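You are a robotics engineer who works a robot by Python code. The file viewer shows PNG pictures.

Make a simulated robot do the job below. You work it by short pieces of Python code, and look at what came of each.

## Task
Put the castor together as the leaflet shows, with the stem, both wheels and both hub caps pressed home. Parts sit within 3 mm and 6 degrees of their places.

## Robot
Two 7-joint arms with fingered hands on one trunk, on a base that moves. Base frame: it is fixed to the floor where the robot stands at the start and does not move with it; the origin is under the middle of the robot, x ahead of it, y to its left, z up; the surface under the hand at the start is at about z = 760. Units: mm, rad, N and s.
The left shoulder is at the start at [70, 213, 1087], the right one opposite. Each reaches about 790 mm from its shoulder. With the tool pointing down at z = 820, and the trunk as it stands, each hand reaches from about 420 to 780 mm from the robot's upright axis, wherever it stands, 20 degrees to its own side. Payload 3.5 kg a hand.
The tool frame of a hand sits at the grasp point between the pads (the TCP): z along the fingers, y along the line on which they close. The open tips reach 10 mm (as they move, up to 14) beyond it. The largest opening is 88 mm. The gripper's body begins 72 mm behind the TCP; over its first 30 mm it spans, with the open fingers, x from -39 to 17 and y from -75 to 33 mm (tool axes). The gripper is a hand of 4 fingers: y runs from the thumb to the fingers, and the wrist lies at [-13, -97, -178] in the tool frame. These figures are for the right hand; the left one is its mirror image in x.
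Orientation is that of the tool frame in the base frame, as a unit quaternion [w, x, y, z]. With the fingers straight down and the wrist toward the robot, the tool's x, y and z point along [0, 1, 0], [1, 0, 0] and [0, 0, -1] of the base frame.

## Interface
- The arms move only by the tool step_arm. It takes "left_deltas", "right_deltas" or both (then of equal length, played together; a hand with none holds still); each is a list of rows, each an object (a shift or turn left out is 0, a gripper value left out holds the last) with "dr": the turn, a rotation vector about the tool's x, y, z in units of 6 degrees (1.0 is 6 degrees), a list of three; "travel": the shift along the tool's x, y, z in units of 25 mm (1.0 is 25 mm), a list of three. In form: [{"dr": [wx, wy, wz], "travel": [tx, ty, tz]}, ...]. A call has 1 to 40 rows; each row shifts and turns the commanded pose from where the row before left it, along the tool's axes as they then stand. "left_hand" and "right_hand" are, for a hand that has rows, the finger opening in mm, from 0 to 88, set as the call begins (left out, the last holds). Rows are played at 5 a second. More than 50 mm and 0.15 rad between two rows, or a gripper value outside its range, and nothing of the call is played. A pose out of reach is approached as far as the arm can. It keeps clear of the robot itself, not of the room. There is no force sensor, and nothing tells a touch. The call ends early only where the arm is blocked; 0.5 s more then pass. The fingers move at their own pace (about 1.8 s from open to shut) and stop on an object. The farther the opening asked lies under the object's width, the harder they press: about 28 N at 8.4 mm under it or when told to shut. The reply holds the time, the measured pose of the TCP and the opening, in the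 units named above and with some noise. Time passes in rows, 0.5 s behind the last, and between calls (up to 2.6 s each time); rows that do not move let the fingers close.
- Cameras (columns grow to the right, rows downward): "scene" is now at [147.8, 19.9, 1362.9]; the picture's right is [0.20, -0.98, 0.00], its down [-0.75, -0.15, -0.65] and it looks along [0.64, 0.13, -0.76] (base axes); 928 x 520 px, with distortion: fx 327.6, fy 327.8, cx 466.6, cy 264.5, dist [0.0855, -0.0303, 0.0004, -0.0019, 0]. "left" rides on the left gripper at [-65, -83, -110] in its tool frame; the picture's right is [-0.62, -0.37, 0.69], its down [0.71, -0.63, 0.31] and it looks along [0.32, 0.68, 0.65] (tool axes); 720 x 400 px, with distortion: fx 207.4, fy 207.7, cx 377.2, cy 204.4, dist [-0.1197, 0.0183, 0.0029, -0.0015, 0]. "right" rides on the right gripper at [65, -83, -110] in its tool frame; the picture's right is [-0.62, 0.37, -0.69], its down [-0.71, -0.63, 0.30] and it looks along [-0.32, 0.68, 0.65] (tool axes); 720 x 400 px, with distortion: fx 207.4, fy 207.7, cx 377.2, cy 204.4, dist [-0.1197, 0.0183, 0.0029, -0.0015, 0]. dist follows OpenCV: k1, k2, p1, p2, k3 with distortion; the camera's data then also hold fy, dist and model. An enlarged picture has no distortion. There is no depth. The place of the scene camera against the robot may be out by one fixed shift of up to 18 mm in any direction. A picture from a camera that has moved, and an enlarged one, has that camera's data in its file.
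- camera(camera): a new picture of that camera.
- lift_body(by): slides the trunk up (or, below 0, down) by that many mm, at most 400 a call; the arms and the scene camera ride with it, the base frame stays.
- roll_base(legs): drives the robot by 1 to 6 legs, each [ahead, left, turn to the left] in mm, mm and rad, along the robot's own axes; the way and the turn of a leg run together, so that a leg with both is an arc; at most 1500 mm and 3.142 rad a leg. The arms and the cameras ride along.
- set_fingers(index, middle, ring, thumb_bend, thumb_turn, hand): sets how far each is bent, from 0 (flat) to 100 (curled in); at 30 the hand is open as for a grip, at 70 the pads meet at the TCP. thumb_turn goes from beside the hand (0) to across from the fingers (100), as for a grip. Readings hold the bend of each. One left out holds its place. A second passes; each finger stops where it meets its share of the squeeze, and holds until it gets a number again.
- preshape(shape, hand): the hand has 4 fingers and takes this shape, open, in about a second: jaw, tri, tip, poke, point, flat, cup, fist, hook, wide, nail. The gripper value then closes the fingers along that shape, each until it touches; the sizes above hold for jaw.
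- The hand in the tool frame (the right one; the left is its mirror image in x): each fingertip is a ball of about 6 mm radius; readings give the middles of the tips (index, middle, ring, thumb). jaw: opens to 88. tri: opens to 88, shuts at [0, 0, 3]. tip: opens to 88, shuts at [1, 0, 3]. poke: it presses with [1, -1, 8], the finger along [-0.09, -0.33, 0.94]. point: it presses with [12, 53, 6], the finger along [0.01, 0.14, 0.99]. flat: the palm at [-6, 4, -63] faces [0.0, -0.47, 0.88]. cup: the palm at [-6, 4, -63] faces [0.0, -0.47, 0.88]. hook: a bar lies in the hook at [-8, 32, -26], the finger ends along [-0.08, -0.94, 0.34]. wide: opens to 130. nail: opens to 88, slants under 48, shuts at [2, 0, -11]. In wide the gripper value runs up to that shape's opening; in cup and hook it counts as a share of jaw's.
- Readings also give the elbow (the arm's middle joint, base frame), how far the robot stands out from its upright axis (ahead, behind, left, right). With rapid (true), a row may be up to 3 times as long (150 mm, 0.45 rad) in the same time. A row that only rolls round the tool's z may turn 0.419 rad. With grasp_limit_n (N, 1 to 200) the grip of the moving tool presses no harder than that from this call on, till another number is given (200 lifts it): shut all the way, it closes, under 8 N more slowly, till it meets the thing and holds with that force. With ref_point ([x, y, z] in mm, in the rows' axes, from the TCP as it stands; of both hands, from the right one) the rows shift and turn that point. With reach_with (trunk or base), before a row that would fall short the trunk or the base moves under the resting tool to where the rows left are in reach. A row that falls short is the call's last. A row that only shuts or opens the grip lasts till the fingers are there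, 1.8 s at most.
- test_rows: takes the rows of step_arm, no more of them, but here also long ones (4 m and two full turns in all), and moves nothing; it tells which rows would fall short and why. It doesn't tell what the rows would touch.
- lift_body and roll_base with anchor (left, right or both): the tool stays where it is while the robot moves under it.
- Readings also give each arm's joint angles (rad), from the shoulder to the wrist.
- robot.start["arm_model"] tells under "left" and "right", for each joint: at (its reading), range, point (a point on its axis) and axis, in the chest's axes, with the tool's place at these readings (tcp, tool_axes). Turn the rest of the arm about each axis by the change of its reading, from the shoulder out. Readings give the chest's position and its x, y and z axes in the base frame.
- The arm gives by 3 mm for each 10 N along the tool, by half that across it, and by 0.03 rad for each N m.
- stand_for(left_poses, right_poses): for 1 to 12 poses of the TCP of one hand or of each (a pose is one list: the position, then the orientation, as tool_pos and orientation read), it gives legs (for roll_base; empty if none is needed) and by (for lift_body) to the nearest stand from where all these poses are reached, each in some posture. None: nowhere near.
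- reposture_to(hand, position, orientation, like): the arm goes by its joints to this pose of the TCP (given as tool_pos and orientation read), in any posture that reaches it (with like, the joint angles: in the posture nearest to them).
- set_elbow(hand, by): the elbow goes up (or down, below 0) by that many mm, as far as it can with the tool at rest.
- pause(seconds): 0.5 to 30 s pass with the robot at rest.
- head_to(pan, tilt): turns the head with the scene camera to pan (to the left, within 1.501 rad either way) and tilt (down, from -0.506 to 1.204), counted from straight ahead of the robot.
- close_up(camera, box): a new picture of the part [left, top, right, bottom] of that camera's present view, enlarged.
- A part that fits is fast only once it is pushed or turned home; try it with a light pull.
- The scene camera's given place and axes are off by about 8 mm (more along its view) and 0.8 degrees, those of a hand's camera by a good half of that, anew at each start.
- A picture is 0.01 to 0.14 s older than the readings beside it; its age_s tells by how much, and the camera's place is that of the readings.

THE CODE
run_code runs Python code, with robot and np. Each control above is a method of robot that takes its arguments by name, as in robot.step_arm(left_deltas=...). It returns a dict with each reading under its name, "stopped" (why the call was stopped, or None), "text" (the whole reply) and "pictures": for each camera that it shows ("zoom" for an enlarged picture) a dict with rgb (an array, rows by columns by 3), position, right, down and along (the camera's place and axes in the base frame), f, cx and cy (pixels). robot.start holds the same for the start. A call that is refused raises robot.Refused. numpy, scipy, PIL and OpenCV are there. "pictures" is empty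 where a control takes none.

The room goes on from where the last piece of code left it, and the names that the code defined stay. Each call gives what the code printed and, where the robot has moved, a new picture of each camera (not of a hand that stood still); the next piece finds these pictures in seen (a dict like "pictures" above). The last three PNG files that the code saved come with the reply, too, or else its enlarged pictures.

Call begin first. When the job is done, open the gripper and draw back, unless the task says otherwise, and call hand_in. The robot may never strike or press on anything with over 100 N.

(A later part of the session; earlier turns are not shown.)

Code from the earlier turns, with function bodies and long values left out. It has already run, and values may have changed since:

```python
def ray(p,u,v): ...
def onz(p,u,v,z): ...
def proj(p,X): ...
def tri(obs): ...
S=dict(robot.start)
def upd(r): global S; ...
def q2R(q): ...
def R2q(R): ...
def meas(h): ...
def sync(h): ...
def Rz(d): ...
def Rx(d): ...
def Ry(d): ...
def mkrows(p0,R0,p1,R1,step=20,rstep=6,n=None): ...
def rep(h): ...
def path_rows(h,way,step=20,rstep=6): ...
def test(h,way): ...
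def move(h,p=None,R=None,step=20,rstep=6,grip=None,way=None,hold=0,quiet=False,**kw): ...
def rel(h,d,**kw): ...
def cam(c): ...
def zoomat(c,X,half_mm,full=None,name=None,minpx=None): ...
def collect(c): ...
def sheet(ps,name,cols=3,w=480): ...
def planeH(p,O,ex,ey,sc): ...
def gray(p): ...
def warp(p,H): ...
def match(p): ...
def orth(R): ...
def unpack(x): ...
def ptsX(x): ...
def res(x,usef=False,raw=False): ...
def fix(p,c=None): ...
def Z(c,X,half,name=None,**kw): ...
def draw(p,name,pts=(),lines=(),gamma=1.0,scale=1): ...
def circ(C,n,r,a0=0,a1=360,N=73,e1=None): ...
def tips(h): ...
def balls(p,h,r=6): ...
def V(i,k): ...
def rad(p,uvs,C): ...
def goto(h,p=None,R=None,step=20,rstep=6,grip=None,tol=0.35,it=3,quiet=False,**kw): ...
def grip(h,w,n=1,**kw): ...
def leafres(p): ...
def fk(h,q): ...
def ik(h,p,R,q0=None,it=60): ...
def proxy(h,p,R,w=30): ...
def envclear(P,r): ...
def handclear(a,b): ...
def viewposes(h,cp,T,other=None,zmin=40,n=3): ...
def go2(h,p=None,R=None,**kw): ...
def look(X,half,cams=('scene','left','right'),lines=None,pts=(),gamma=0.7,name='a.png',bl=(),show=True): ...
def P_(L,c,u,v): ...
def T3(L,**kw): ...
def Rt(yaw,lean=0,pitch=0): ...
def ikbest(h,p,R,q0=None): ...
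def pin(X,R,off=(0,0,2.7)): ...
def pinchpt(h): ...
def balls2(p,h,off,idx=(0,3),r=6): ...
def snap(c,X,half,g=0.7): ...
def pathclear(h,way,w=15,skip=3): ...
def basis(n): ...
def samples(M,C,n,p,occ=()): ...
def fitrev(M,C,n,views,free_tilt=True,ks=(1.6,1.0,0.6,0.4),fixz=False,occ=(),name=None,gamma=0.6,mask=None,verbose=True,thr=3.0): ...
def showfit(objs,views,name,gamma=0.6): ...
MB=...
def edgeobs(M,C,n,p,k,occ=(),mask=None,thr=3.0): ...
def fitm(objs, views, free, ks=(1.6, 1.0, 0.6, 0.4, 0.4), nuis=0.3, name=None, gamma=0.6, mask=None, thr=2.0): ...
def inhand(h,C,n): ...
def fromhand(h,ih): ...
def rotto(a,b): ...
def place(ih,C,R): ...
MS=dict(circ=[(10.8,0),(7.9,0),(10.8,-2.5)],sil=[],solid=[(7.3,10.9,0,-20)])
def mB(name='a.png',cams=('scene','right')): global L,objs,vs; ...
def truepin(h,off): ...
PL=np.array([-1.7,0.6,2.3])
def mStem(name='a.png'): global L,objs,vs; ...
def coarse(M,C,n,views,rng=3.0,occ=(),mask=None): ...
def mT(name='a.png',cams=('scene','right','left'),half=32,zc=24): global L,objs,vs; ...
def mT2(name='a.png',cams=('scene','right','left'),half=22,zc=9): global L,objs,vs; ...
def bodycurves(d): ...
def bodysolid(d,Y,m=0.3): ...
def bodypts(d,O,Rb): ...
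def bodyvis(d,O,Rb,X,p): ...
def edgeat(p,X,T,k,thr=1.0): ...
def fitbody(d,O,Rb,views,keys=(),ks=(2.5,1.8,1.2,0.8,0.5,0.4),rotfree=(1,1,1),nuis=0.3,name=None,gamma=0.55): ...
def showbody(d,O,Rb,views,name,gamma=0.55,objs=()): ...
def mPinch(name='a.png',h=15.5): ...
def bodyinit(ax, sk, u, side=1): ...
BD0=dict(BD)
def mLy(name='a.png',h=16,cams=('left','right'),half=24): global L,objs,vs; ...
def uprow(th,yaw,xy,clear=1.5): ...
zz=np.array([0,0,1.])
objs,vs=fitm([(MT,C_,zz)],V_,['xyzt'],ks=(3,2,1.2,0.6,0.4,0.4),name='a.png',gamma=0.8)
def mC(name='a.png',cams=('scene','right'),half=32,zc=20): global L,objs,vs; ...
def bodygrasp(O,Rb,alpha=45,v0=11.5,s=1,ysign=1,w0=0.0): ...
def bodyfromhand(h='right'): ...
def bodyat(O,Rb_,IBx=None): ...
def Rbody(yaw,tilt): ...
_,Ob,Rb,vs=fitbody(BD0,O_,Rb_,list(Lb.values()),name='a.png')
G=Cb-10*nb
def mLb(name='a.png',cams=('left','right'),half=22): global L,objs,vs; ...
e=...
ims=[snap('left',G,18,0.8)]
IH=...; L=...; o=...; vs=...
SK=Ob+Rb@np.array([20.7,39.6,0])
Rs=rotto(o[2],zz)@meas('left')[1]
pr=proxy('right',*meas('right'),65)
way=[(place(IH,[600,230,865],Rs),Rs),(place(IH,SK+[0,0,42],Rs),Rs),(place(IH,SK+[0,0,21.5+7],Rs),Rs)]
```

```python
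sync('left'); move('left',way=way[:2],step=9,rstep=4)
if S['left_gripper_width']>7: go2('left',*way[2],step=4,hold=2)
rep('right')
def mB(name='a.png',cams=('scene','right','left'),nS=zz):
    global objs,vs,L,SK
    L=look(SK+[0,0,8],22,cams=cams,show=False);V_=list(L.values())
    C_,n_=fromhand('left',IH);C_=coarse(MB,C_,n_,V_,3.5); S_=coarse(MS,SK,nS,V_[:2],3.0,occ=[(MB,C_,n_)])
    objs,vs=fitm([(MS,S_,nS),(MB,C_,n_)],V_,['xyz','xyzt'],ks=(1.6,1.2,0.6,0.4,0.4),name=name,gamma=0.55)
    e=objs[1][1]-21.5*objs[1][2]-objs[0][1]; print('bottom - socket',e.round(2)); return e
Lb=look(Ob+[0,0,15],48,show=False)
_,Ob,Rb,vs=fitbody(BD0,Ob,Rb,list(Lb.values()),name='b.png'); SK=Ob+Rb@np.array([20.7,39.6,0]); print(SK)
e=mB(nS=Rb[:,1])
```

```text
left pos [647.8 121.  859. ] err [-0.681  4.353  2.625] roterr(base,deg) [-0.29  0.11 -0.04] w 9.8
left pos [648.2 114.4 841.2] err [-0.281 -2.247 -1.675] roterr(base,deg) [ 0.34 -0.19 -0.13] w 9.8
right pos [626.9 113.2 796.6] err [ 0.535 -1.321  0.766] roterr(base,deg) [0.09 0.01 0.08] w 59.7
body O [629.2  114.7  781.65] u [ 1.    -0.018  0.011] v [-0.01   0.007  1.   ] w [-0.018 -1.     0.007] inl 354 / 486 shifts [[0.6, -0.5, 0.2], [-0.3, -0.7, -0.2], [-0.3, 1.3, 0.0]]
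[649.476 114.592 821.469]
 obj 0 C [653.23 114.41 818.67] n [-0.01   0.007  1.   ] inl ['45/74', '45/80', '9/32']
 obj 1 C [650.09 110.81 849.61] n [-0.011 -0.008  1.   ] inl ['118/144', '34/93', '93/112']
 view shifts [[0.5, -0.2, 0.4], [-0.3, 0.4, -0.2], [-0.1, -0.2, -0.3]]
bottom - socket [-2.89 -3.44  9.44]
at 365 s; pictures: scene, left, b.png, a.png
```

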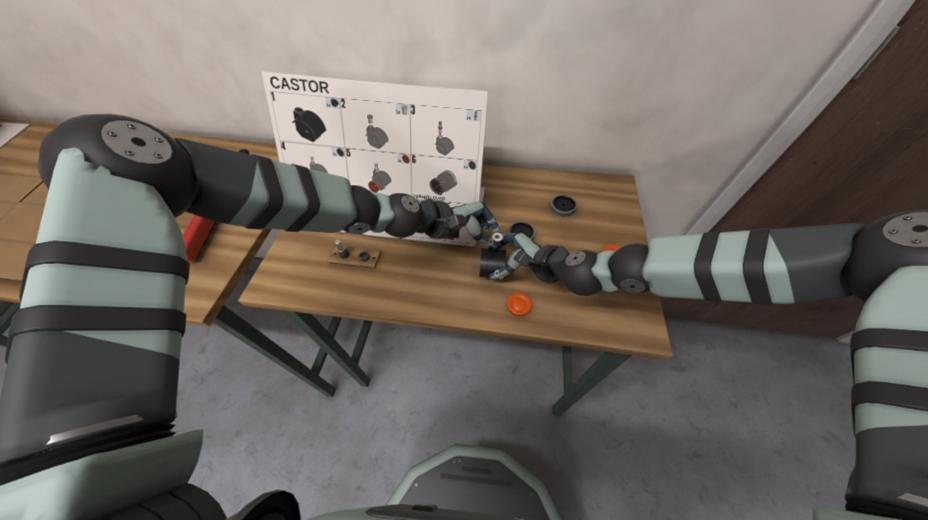

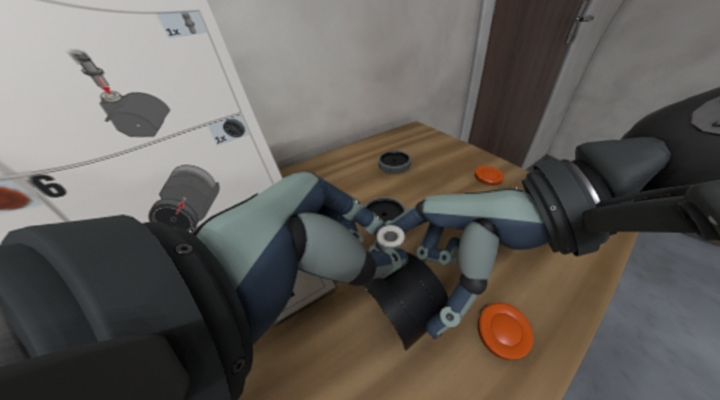

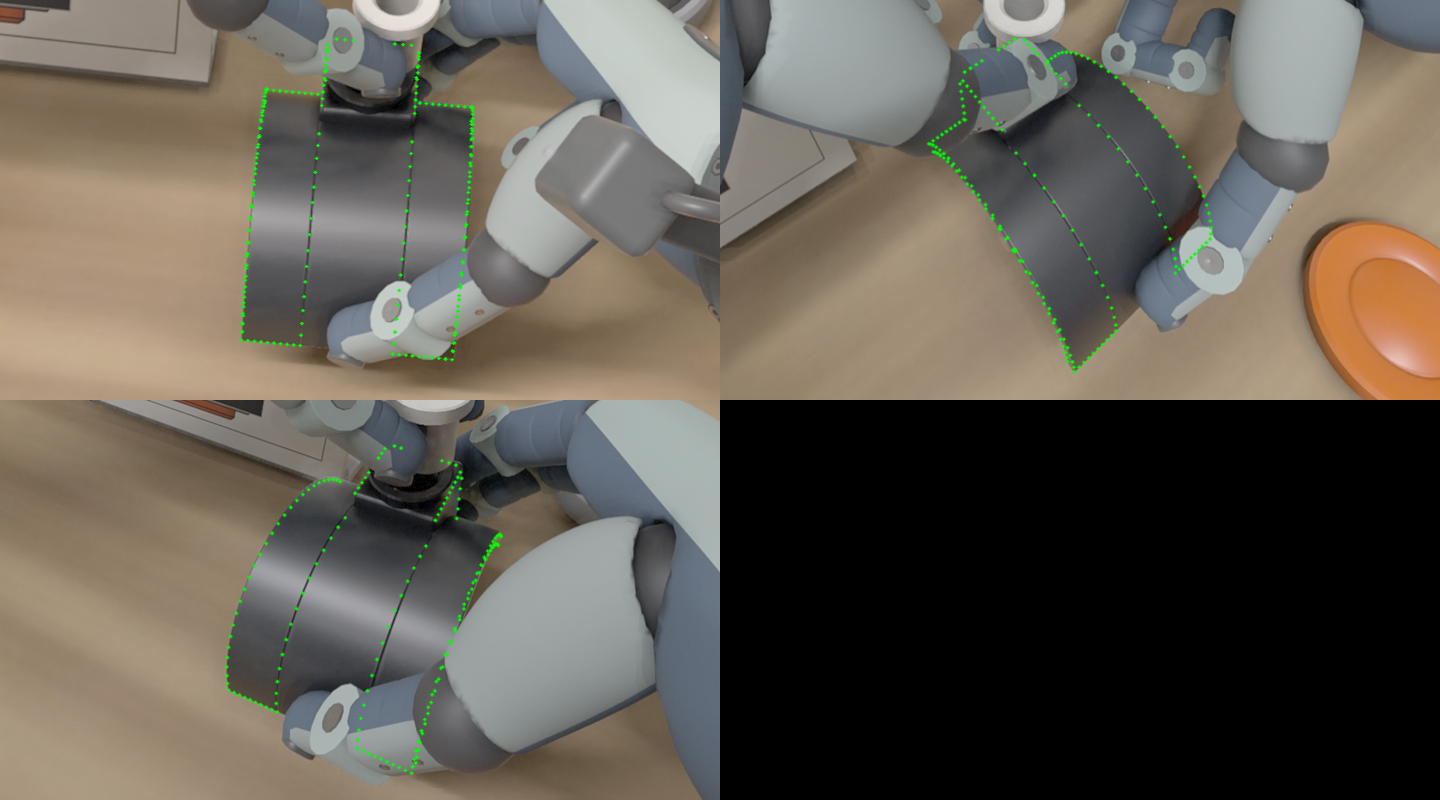

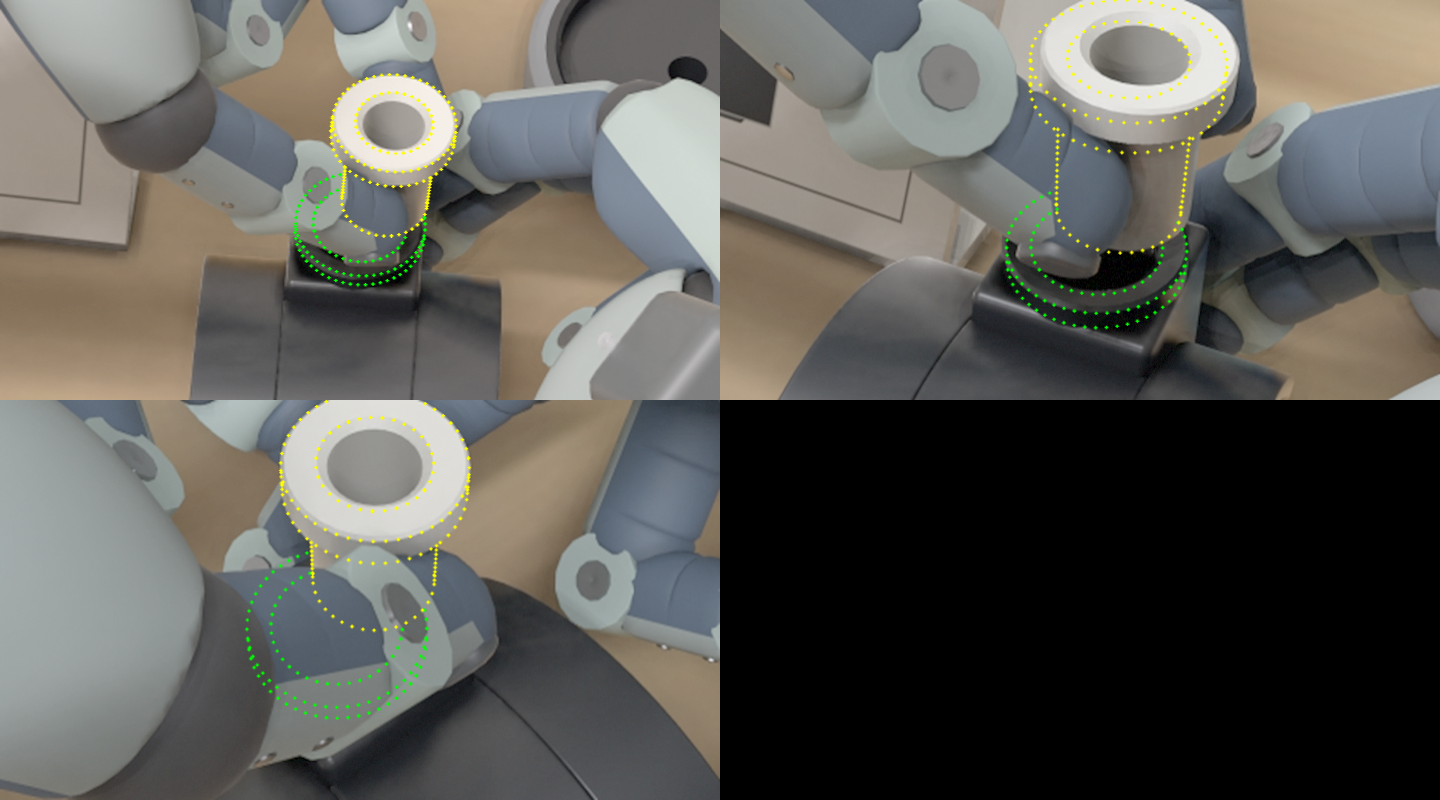

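```python
def shifted(L,Lb,vsb):
    sh={c:v['position']-Lb[c]['position'] for c,v in zip(Lb,vsb)};out=[]
    for c,p in L.items(): q=dict(p);q['position']=p['position']+sh[c];out.append(q)
    return out
def mB(name='a.png',cams=('scene','right','left'),M=MB,ln=21.5,d=None,vtop=39.6):
    global objs,vs,L,SK,Ob,Rb,Lb
    Lb=look(Ob+[5,0,18],44,cams=cams,show=False)
    _,Ob,Rb,vb=fitbody(d or BD0,Ob,Rb,list(Lb.values()),ks=(2,1.4,0.9,0.6,0.4,0.4)); SK=Ob+Rb@np.array([20.7,vtop,0])
    C_,n_=fromhand('left',IH)
    L=look((SK+C_)/2,max(24,(C_[2]-SK[2])/2+8),cams=cams,show=False);V_=shifted(L,Lb,vb)
    C_=coarse(M,C_,n_,V_,4)
    objs,vs=fitm([(M,C_,n_)],V_,['xyzt'],ks=(2,1.4,1,0.6,0.4,0.4),nuis=3)
    showbody(d or BD0,Ob,Rb,V_,name,objs=[objs[0],(MS,Ob+Rb@np.array([20.7,39.6,0]),Rb[:,1])])
    e=objs[0][1]-ln*objs[0][2]-SK; print('end - mouth',e.round(2)); return e
e=mB()
```

```text
body O [628.96 114.75 781.74] u [ 1.    -0.012  0.002] v [-0.002  0.002  1.   ] w [-0.012 -1.     0.002] inl 324 / 446 shifts [[0.5, -0.7, 0.2], [-0.4, 1.4, -0.1], [-0.0, -0.7, -0.1]]
 obj 0 C [649.69 110.61 850.99] n [-0.005 -0.007  1.   ] inl ['62/147', '115/144', '101/122']
 view shifts [[0.1, 0.2, 0.1], [-0.1, -0.0, -0.2], [0.1, -0.1, 0.1]]
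end - mouth [ 0.22 -3.8   8.11]
at 365 s; pictures: a.png
```

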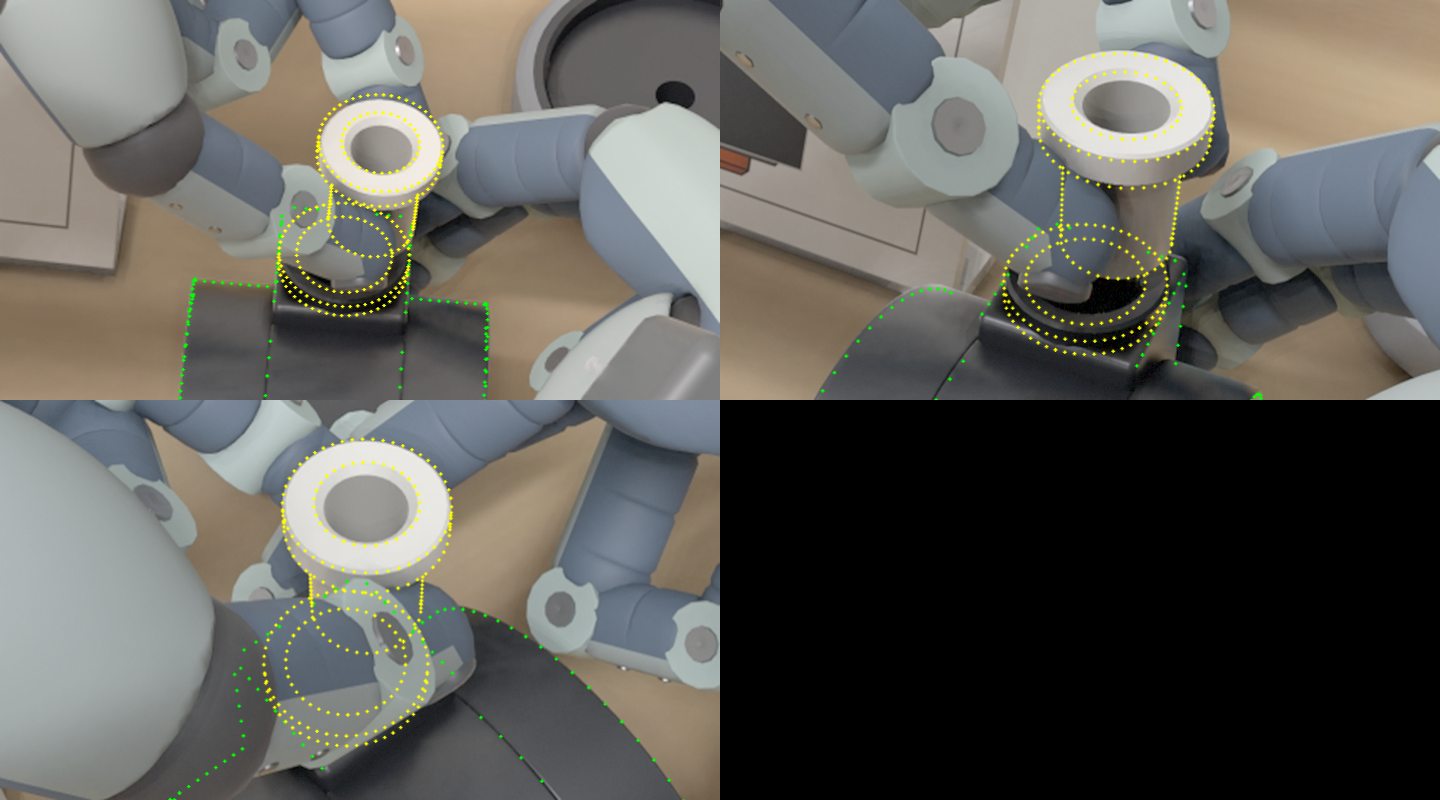

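```python
IH=inhand('left',*objs[0][1:])
rel('left',[-e[0],-e[1],2.5-e[2]],step=2,hold=2); e=mB()
for i in range(3):
    if np.hypot(*e[:2])<0.8: break
    rel('left',[-0.6*e[0],-0.6*e[1],0.6*(2-e[2])],hold=2); e=mB()
L=look(SK+[0,0,3],13,cams=('scene','right'),gamma=0.5,name='b.png')
```

```text
left pos [649.2 117.4 836.8] err [ 0.94  -3.044 -0.466] roterr(base,deg) [ 0.28 -0.11 -0.16] w 9.8
body O [629.26 114.95 781.42] u [ 1.   -0.02  0.01] v [-0.009  0.009  1.   ] w [-0.02  -1.     0.009] inl 306 / 442 shifts [[0.5, -0.2, 0.2], [-0.3, 1.4, -0.0], [-0.2, -1.2, -0.1]]
 obj 0 C [649.79 114.84 844.24] n [-0.018 -0.009  1.   ] inl ['105/146', '45/125', '98/124']
 view shifts [[0.0, -0.0, 0.0], [-0.0, 0.0, -0.0], [-0.0, -0.0, -0.0]]
end - mouth [0.58 0.13 1.53]
at 367 s; pictures: scene, left, a.png, b.png
```

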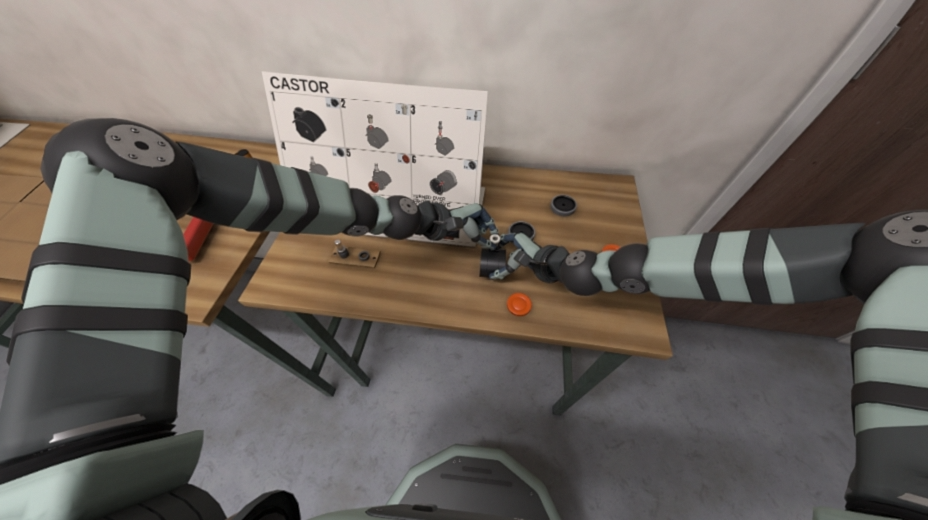

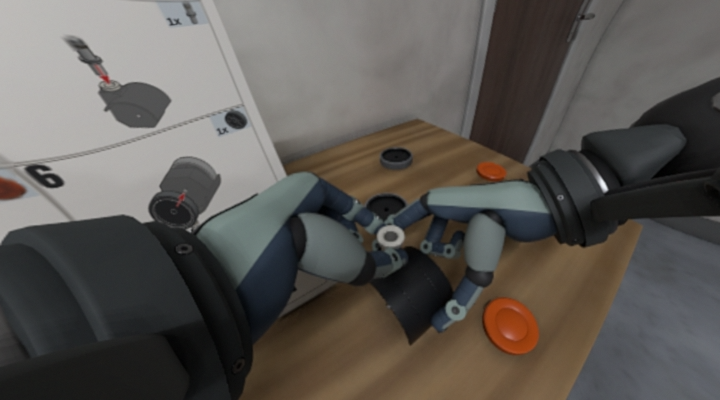

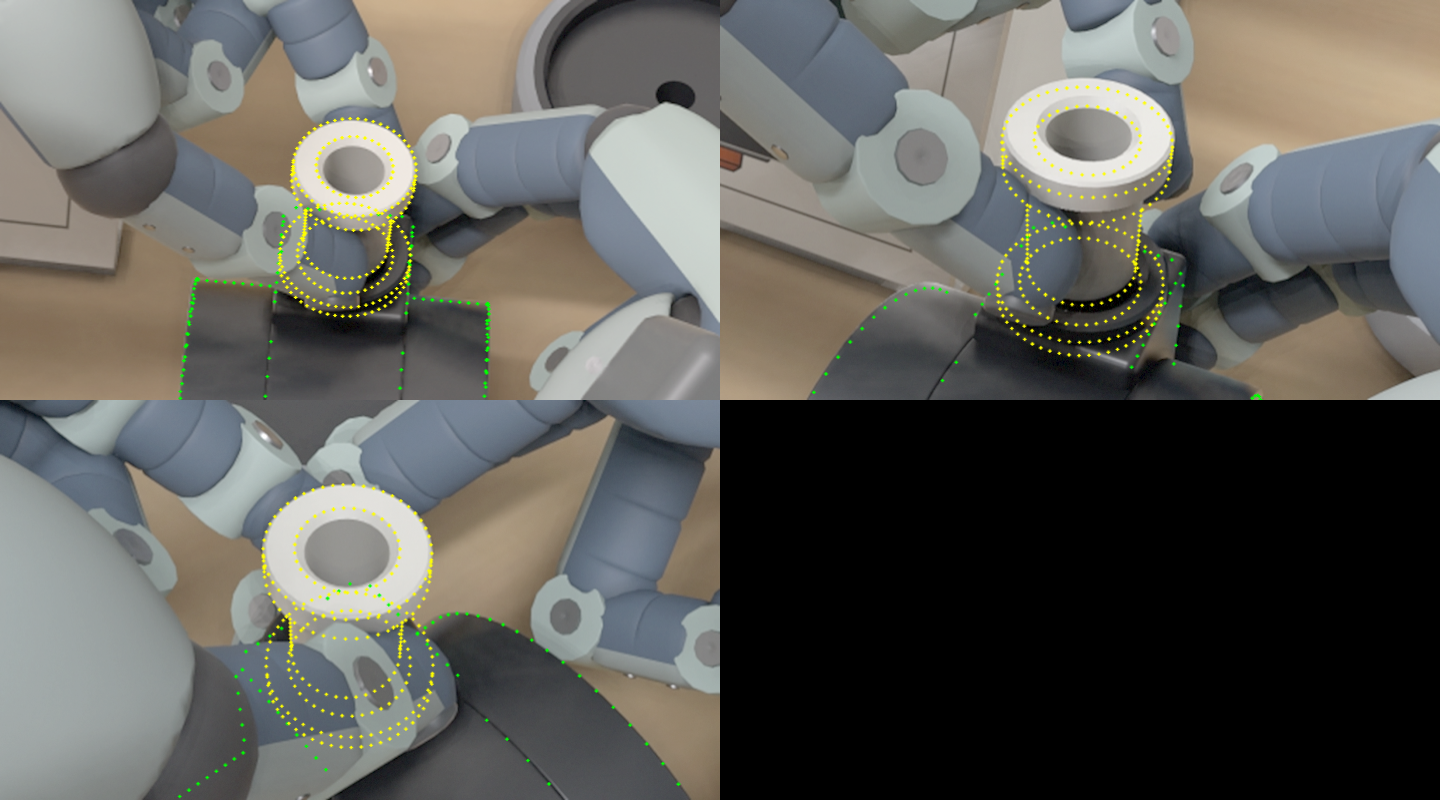

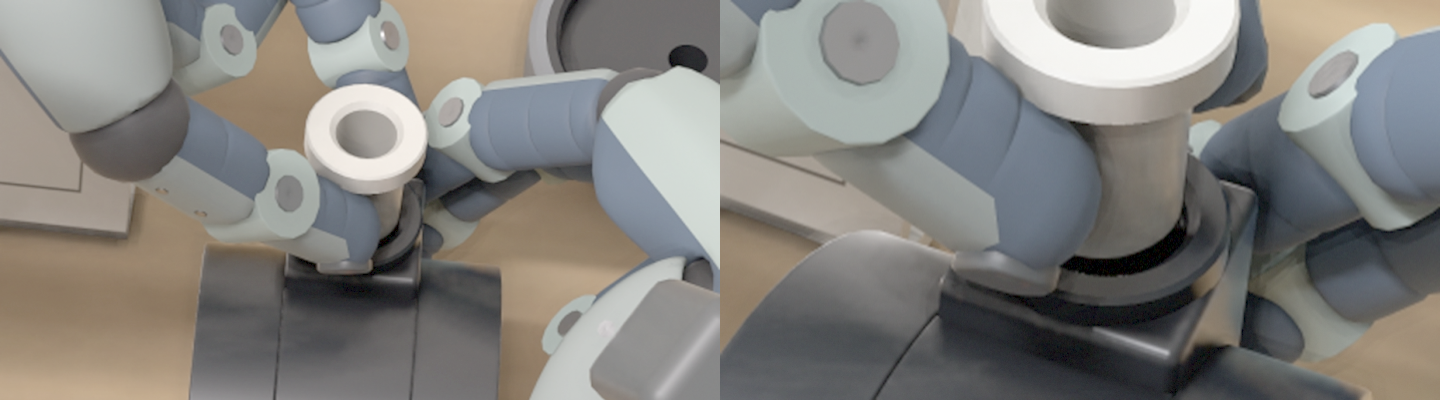

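```python
rel('left',[-0.2,0,-4.5],step=1.5,hold=2); e=mB()
L=look(SK+[0,0,3],13,cams=('scene','right'),gamma=0.5,name='b.png')
```

```text
left pos [649. 120. 831.] err [ 0.94  -0.444 -1.766] roterr(base,deg) [ 0.34 -0.19 -0.13] w 9.9
body O [629.16 115.17 781.13] u [ 1.    -0.011  0.009] v [-0.009  0.002  1.   ] w [-0.011 -1.     0.002] inl 286 / 432 shifts [[0.3, -0.4, 0.1], [-0.4, 1.3, -0.3], [0.1, -0.9, 0.2]]
 obj 0 C [650.6  116.03 841.11] n [0.036 0.025 0.999] inl ['102/150', '74/141', '76/127']
 view shifts [[0.2, 0.0, 0.1], [-0.2, 0.0, -0.2], [0.0, -0.1, 0.1]]
end - mouth [ 0.3   0.46 -1.28]
at 368 s; pictures: scene, left, a.png, b.png
```

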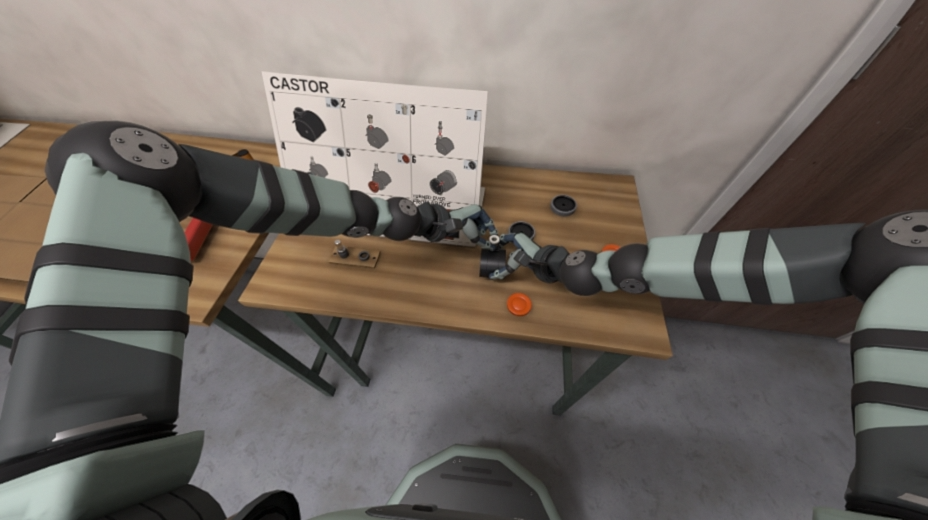

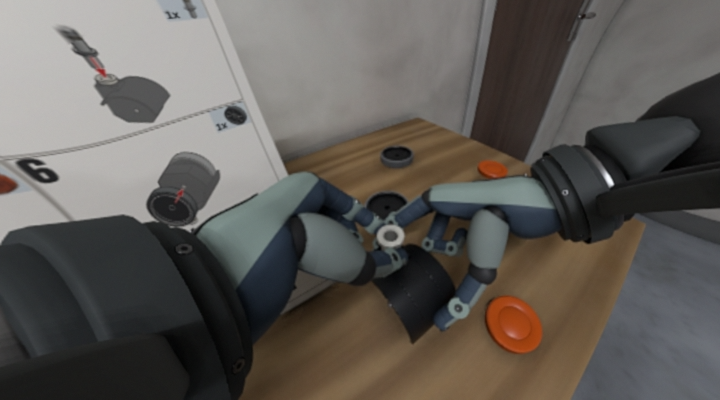

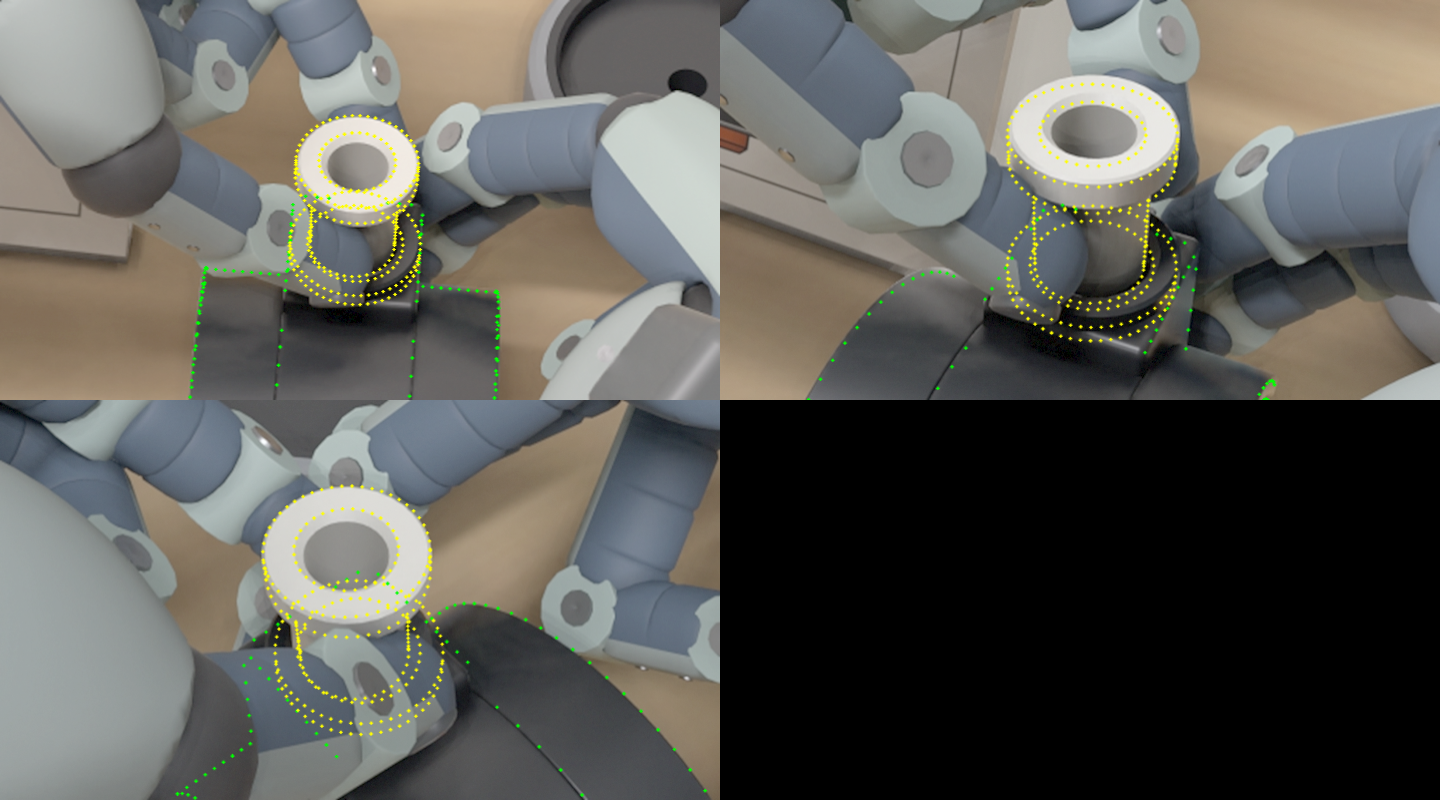

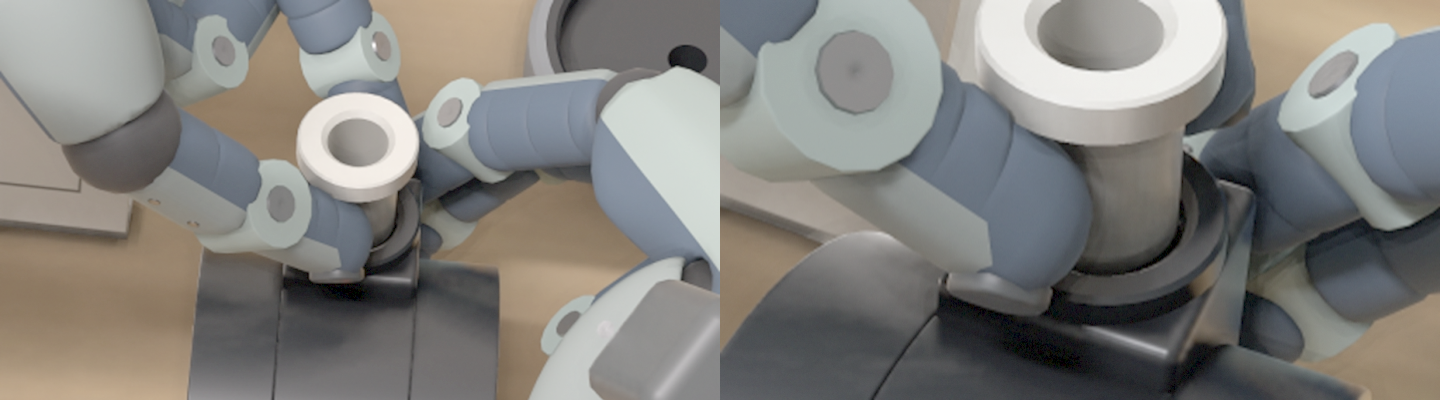

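```python
rel('left',[-0.9,-1.4,0.3],step=1.5,hold=2); e=mB()
L=look(SK+[0,0,3],13,cams=('scene','right'),gamma=0.5,name='b.png')
```

```text
left pos [648.6 117.8 831. ] err [ 1.44  -1.244 -2.066] roterr(base,deg) [ 0.34 -0.19 -0.13] w 9.9
body O [629.3  115.18 781.42] u [ 1.    -0.016  0.022] v [-0.022  0.006  1.   ] w [-0.016 -1.     0.006] inl 310 / 445 shifts [[0.4, 0.0, 0.1], [-0.3, 1.6, -0.1], [-0.1, -1.6, 0.0]]
 obj 0 C [649.66 113.59 839.3 ] n [-0.05  -0.073  0.996] inl ['108/136', '50/101', '105/129']
 view shifts [[0.0, -0.0, 0.0], [0.0, -0.0, 0.0], [-0.1, 0.0, -0.1]]
end - mouth [ 1.6   0.08 -3.57]
at 369 s; pictures: scene, a.png, b.png
```

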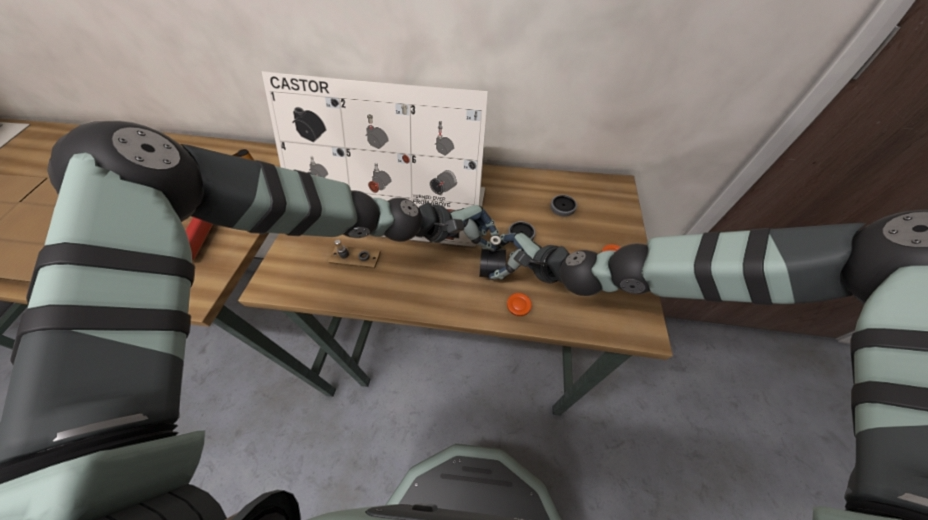

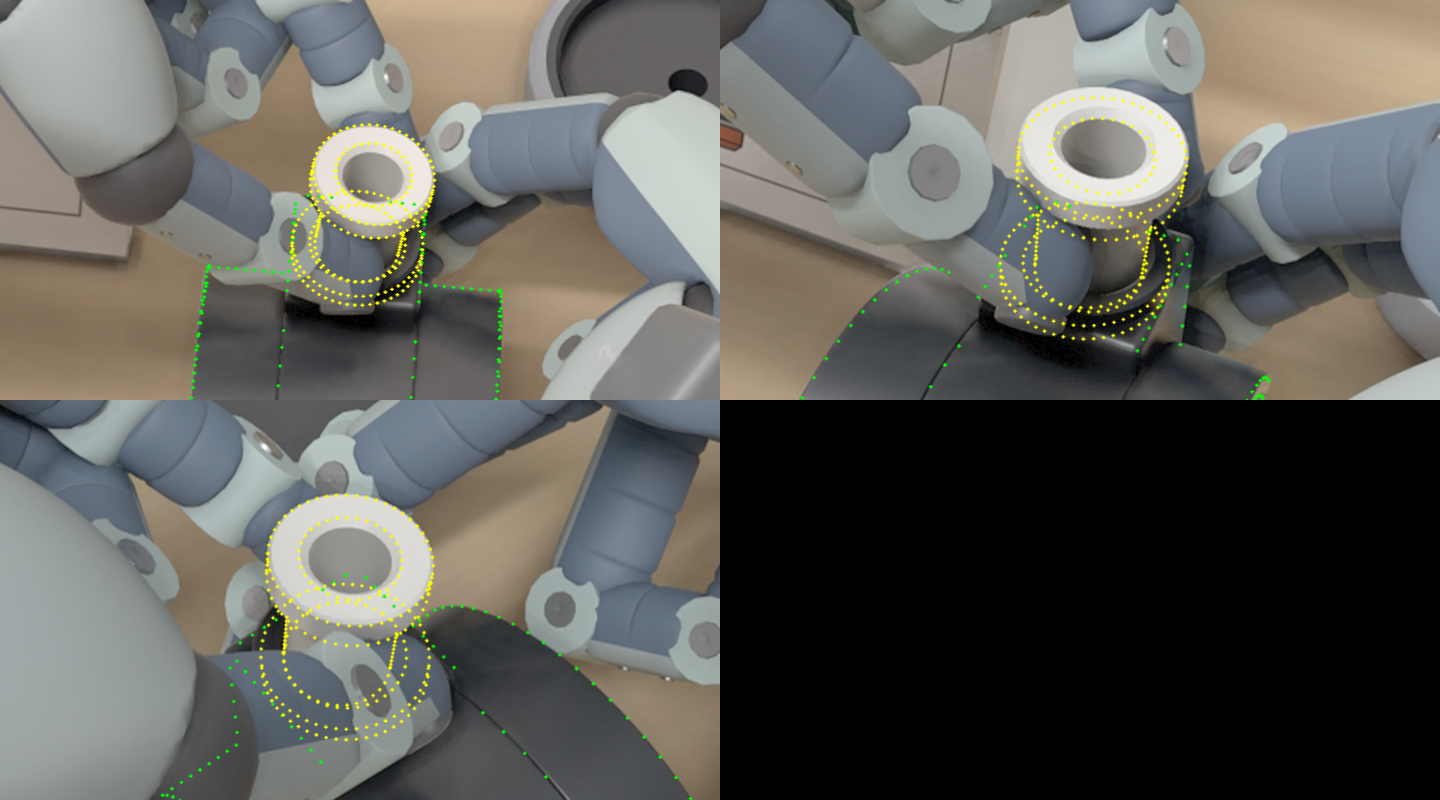

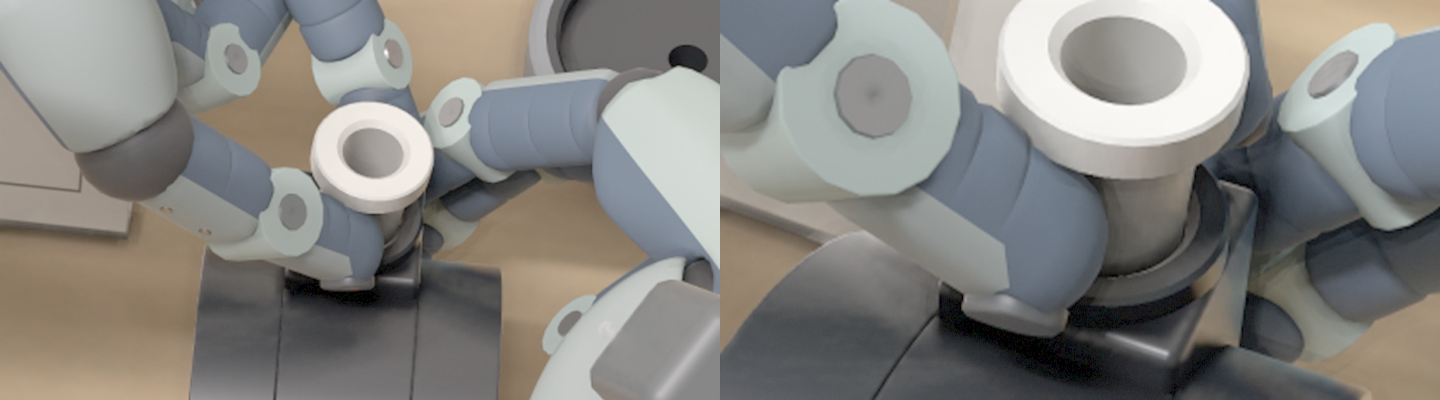

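```python
print(S.keys())
d=look(SK,45,cams=('scene','left','right'))
```

```text
dict_keys(['stopped', 'text', 'clock', 'left_tool_pos', 'left_orientation', 'left_gripper_width', 'left_shape', 'left_bend', 'left_fingertips', 'left_joint angles', 'left_elbow', 'right_tool_pos', 'right_orientation', 'right_gripper_width', 'right_shape', 'right_bend', 'right_fingertips', 'right_joint angles', 'right_elbow', 'trunk travel left (down, up)', 'robot x, y, heading', 'stands out', 'chest position', 'chest axes', 'head pan, tilt', 'pictures', 'arm_model', "left joints allow a turn about the tool's z of", "right joints allow a turn about the tool's z of"])
at 369 s; pictures: a.png
```

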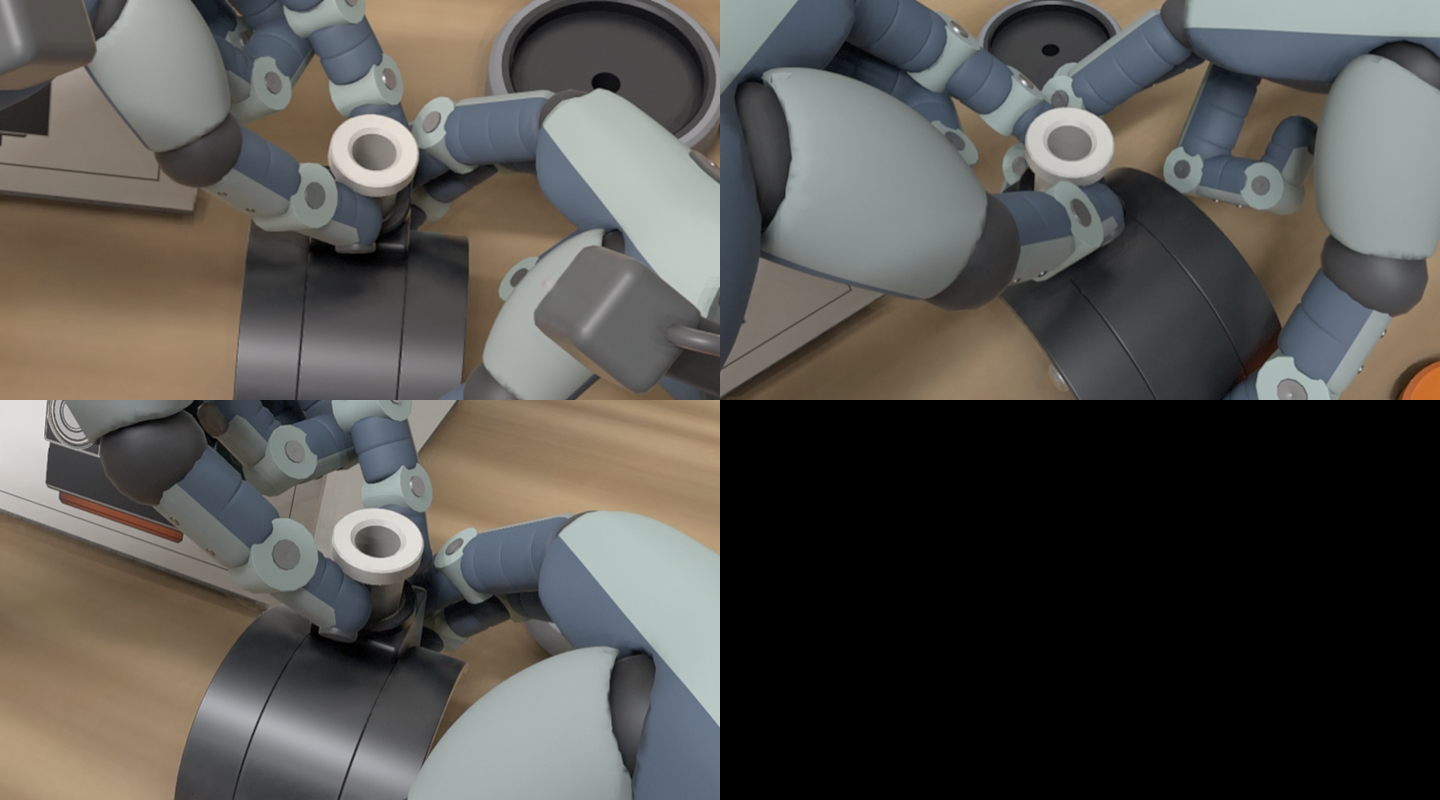

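```python
rel('left',[0.4,0.8,-2.5])
e=mB()
```

```text
left pos [648.3 119.2 832.6] err [ 0.74  -0.644  2.034] roterr(base,deg) [ 0.34 -0.19 -0.13] w 10.3
body O [628.43 114.82 781.97] u [ 1.    -0.013  0.002] v [-0.002  0.008  1.   ] w [-0.013 -1.     0.008] inl 320 / 435 shifts [[0.4, -0.4, 0.1], [-0.7, 1.4, -0.2], [0.3, -1.0, 0.1]]
 obj 0 C [648.79 114.43 840.43] n [-0.032 -0.028  0.999] inl ['111/146', '114/142', '105/123']
 view shifts [[0.1, 0.1, 0.1], [-0.3, 0.1, -0.2], [0.1, -0.1, 0.2]]
end - mouth [ 0.43  0.16 -2.66]
at 369 s; pictures: scene, a.png
```

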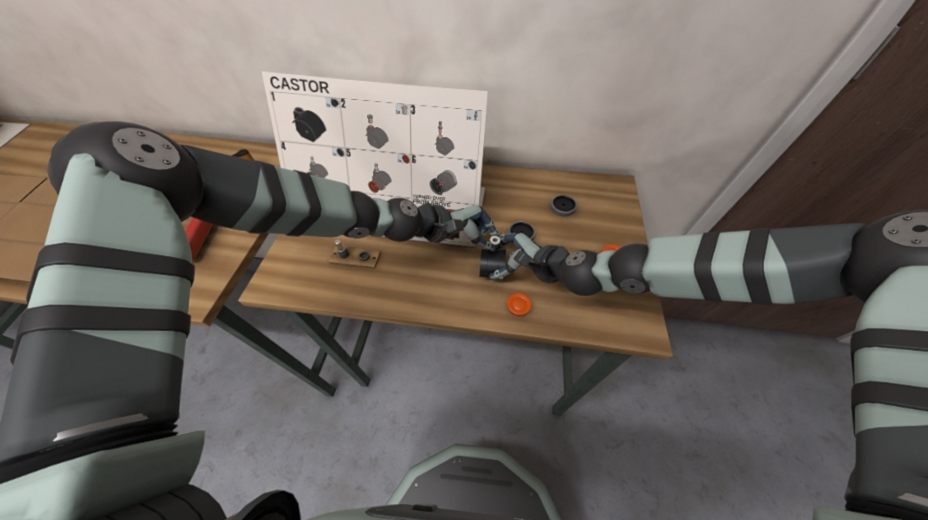

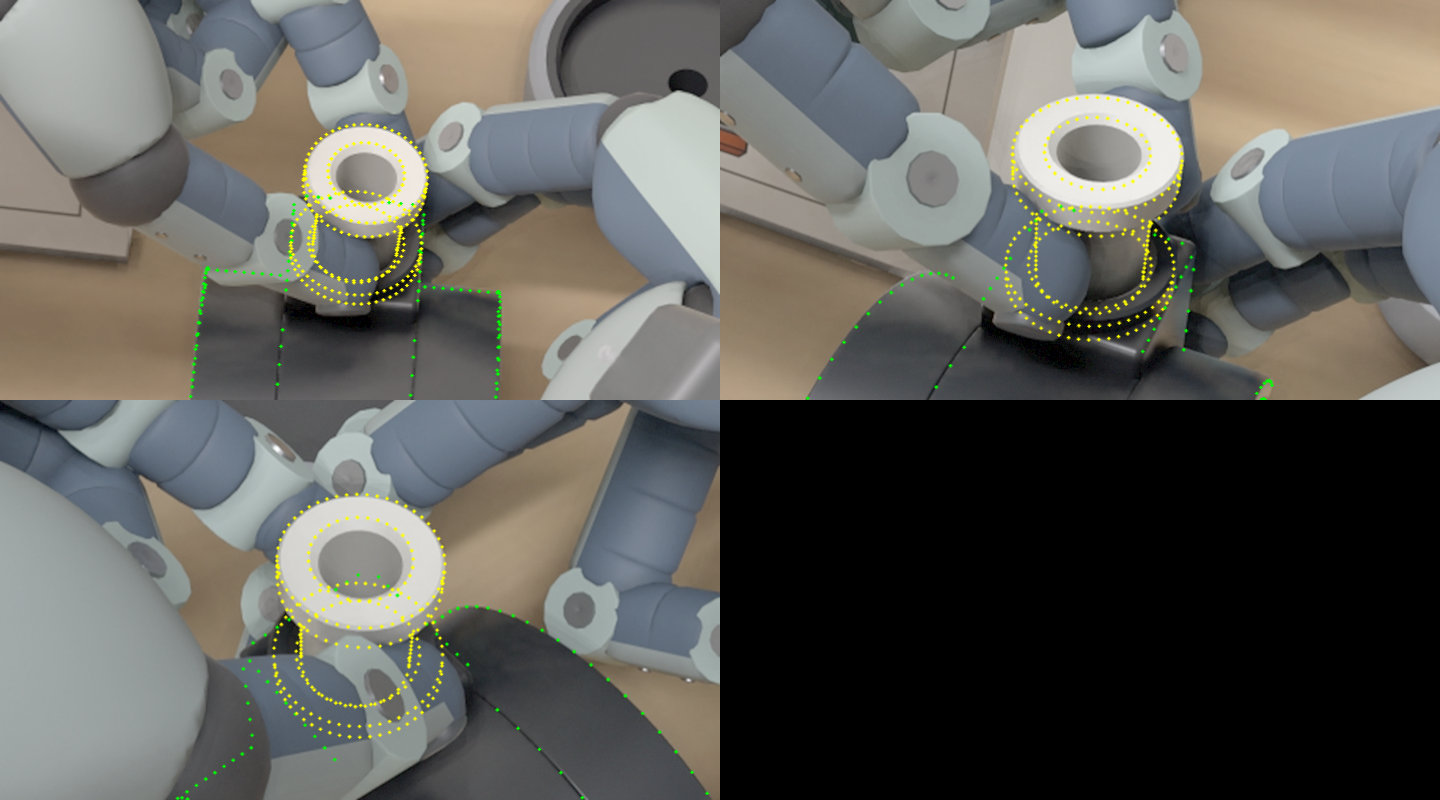

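```python
print(tips('left'),SK)
d=look(SK+[-3,0,3],20,cams=('scene','left','right'),gamma=0.5)
```

```text
[[657.339 113.442 830.728]
 [654.281 155.421 858.172]
 [656.816 169.781 851.969]
 [635.386 120.335 830.016]] [649.055 114.868 821.609]
at 369 s; pictures: a.png
```

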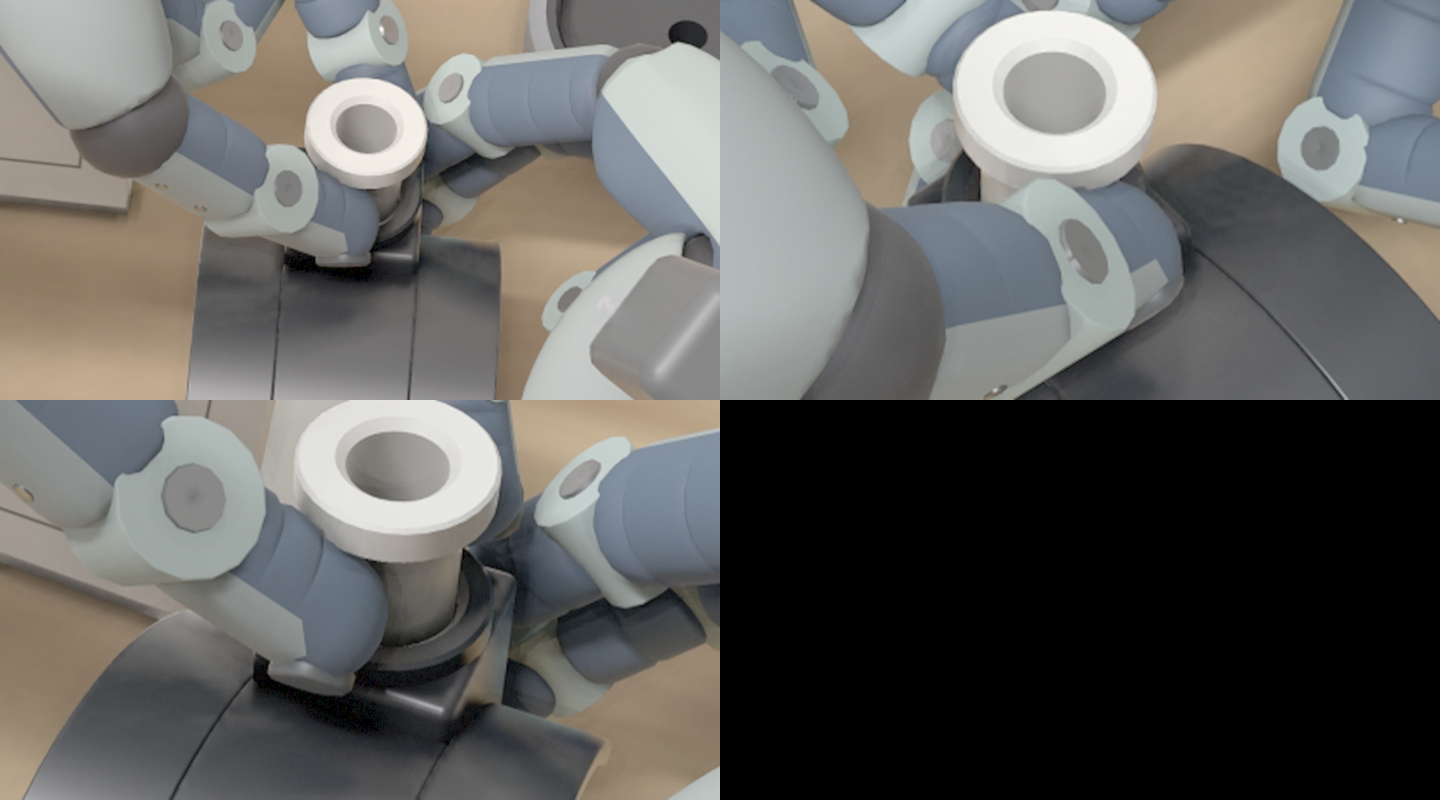

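```python
rel('left',[0.2,0.2,-1.8])
e=mB()
```

```text
left pos [648.2 118.5 829.6] err [ 0.44  -1.544  0.834] roterr(base,deg) [ 0.19 -0.17 -0.13] w 10.3
body O [628.21 114.92 781.53] u [ 1.    -0.011 -0.002] v [0.002 0.008 1.   ] w [-0.011 -1.     0.008] inl 306 / 437 shifts [[0.2, -0.4, -0.1], [-0.8, 1.4, -0.1], [0.6, -1.0, 0.1]]
 obj 0 C [648.8  114.31 837.88] n [-0.029 -0.037  0.999] inl ['115/146', '37/131', '108/129']
 view shifts [[-0.0, -0.0, -0.0], [-0.0, 0.0, -0.0], [0.1, -0.0, 0.0]]
end - mouth [ 0.46  0.09 -4.69]
at 370 s; pictures: scene, a.png
```

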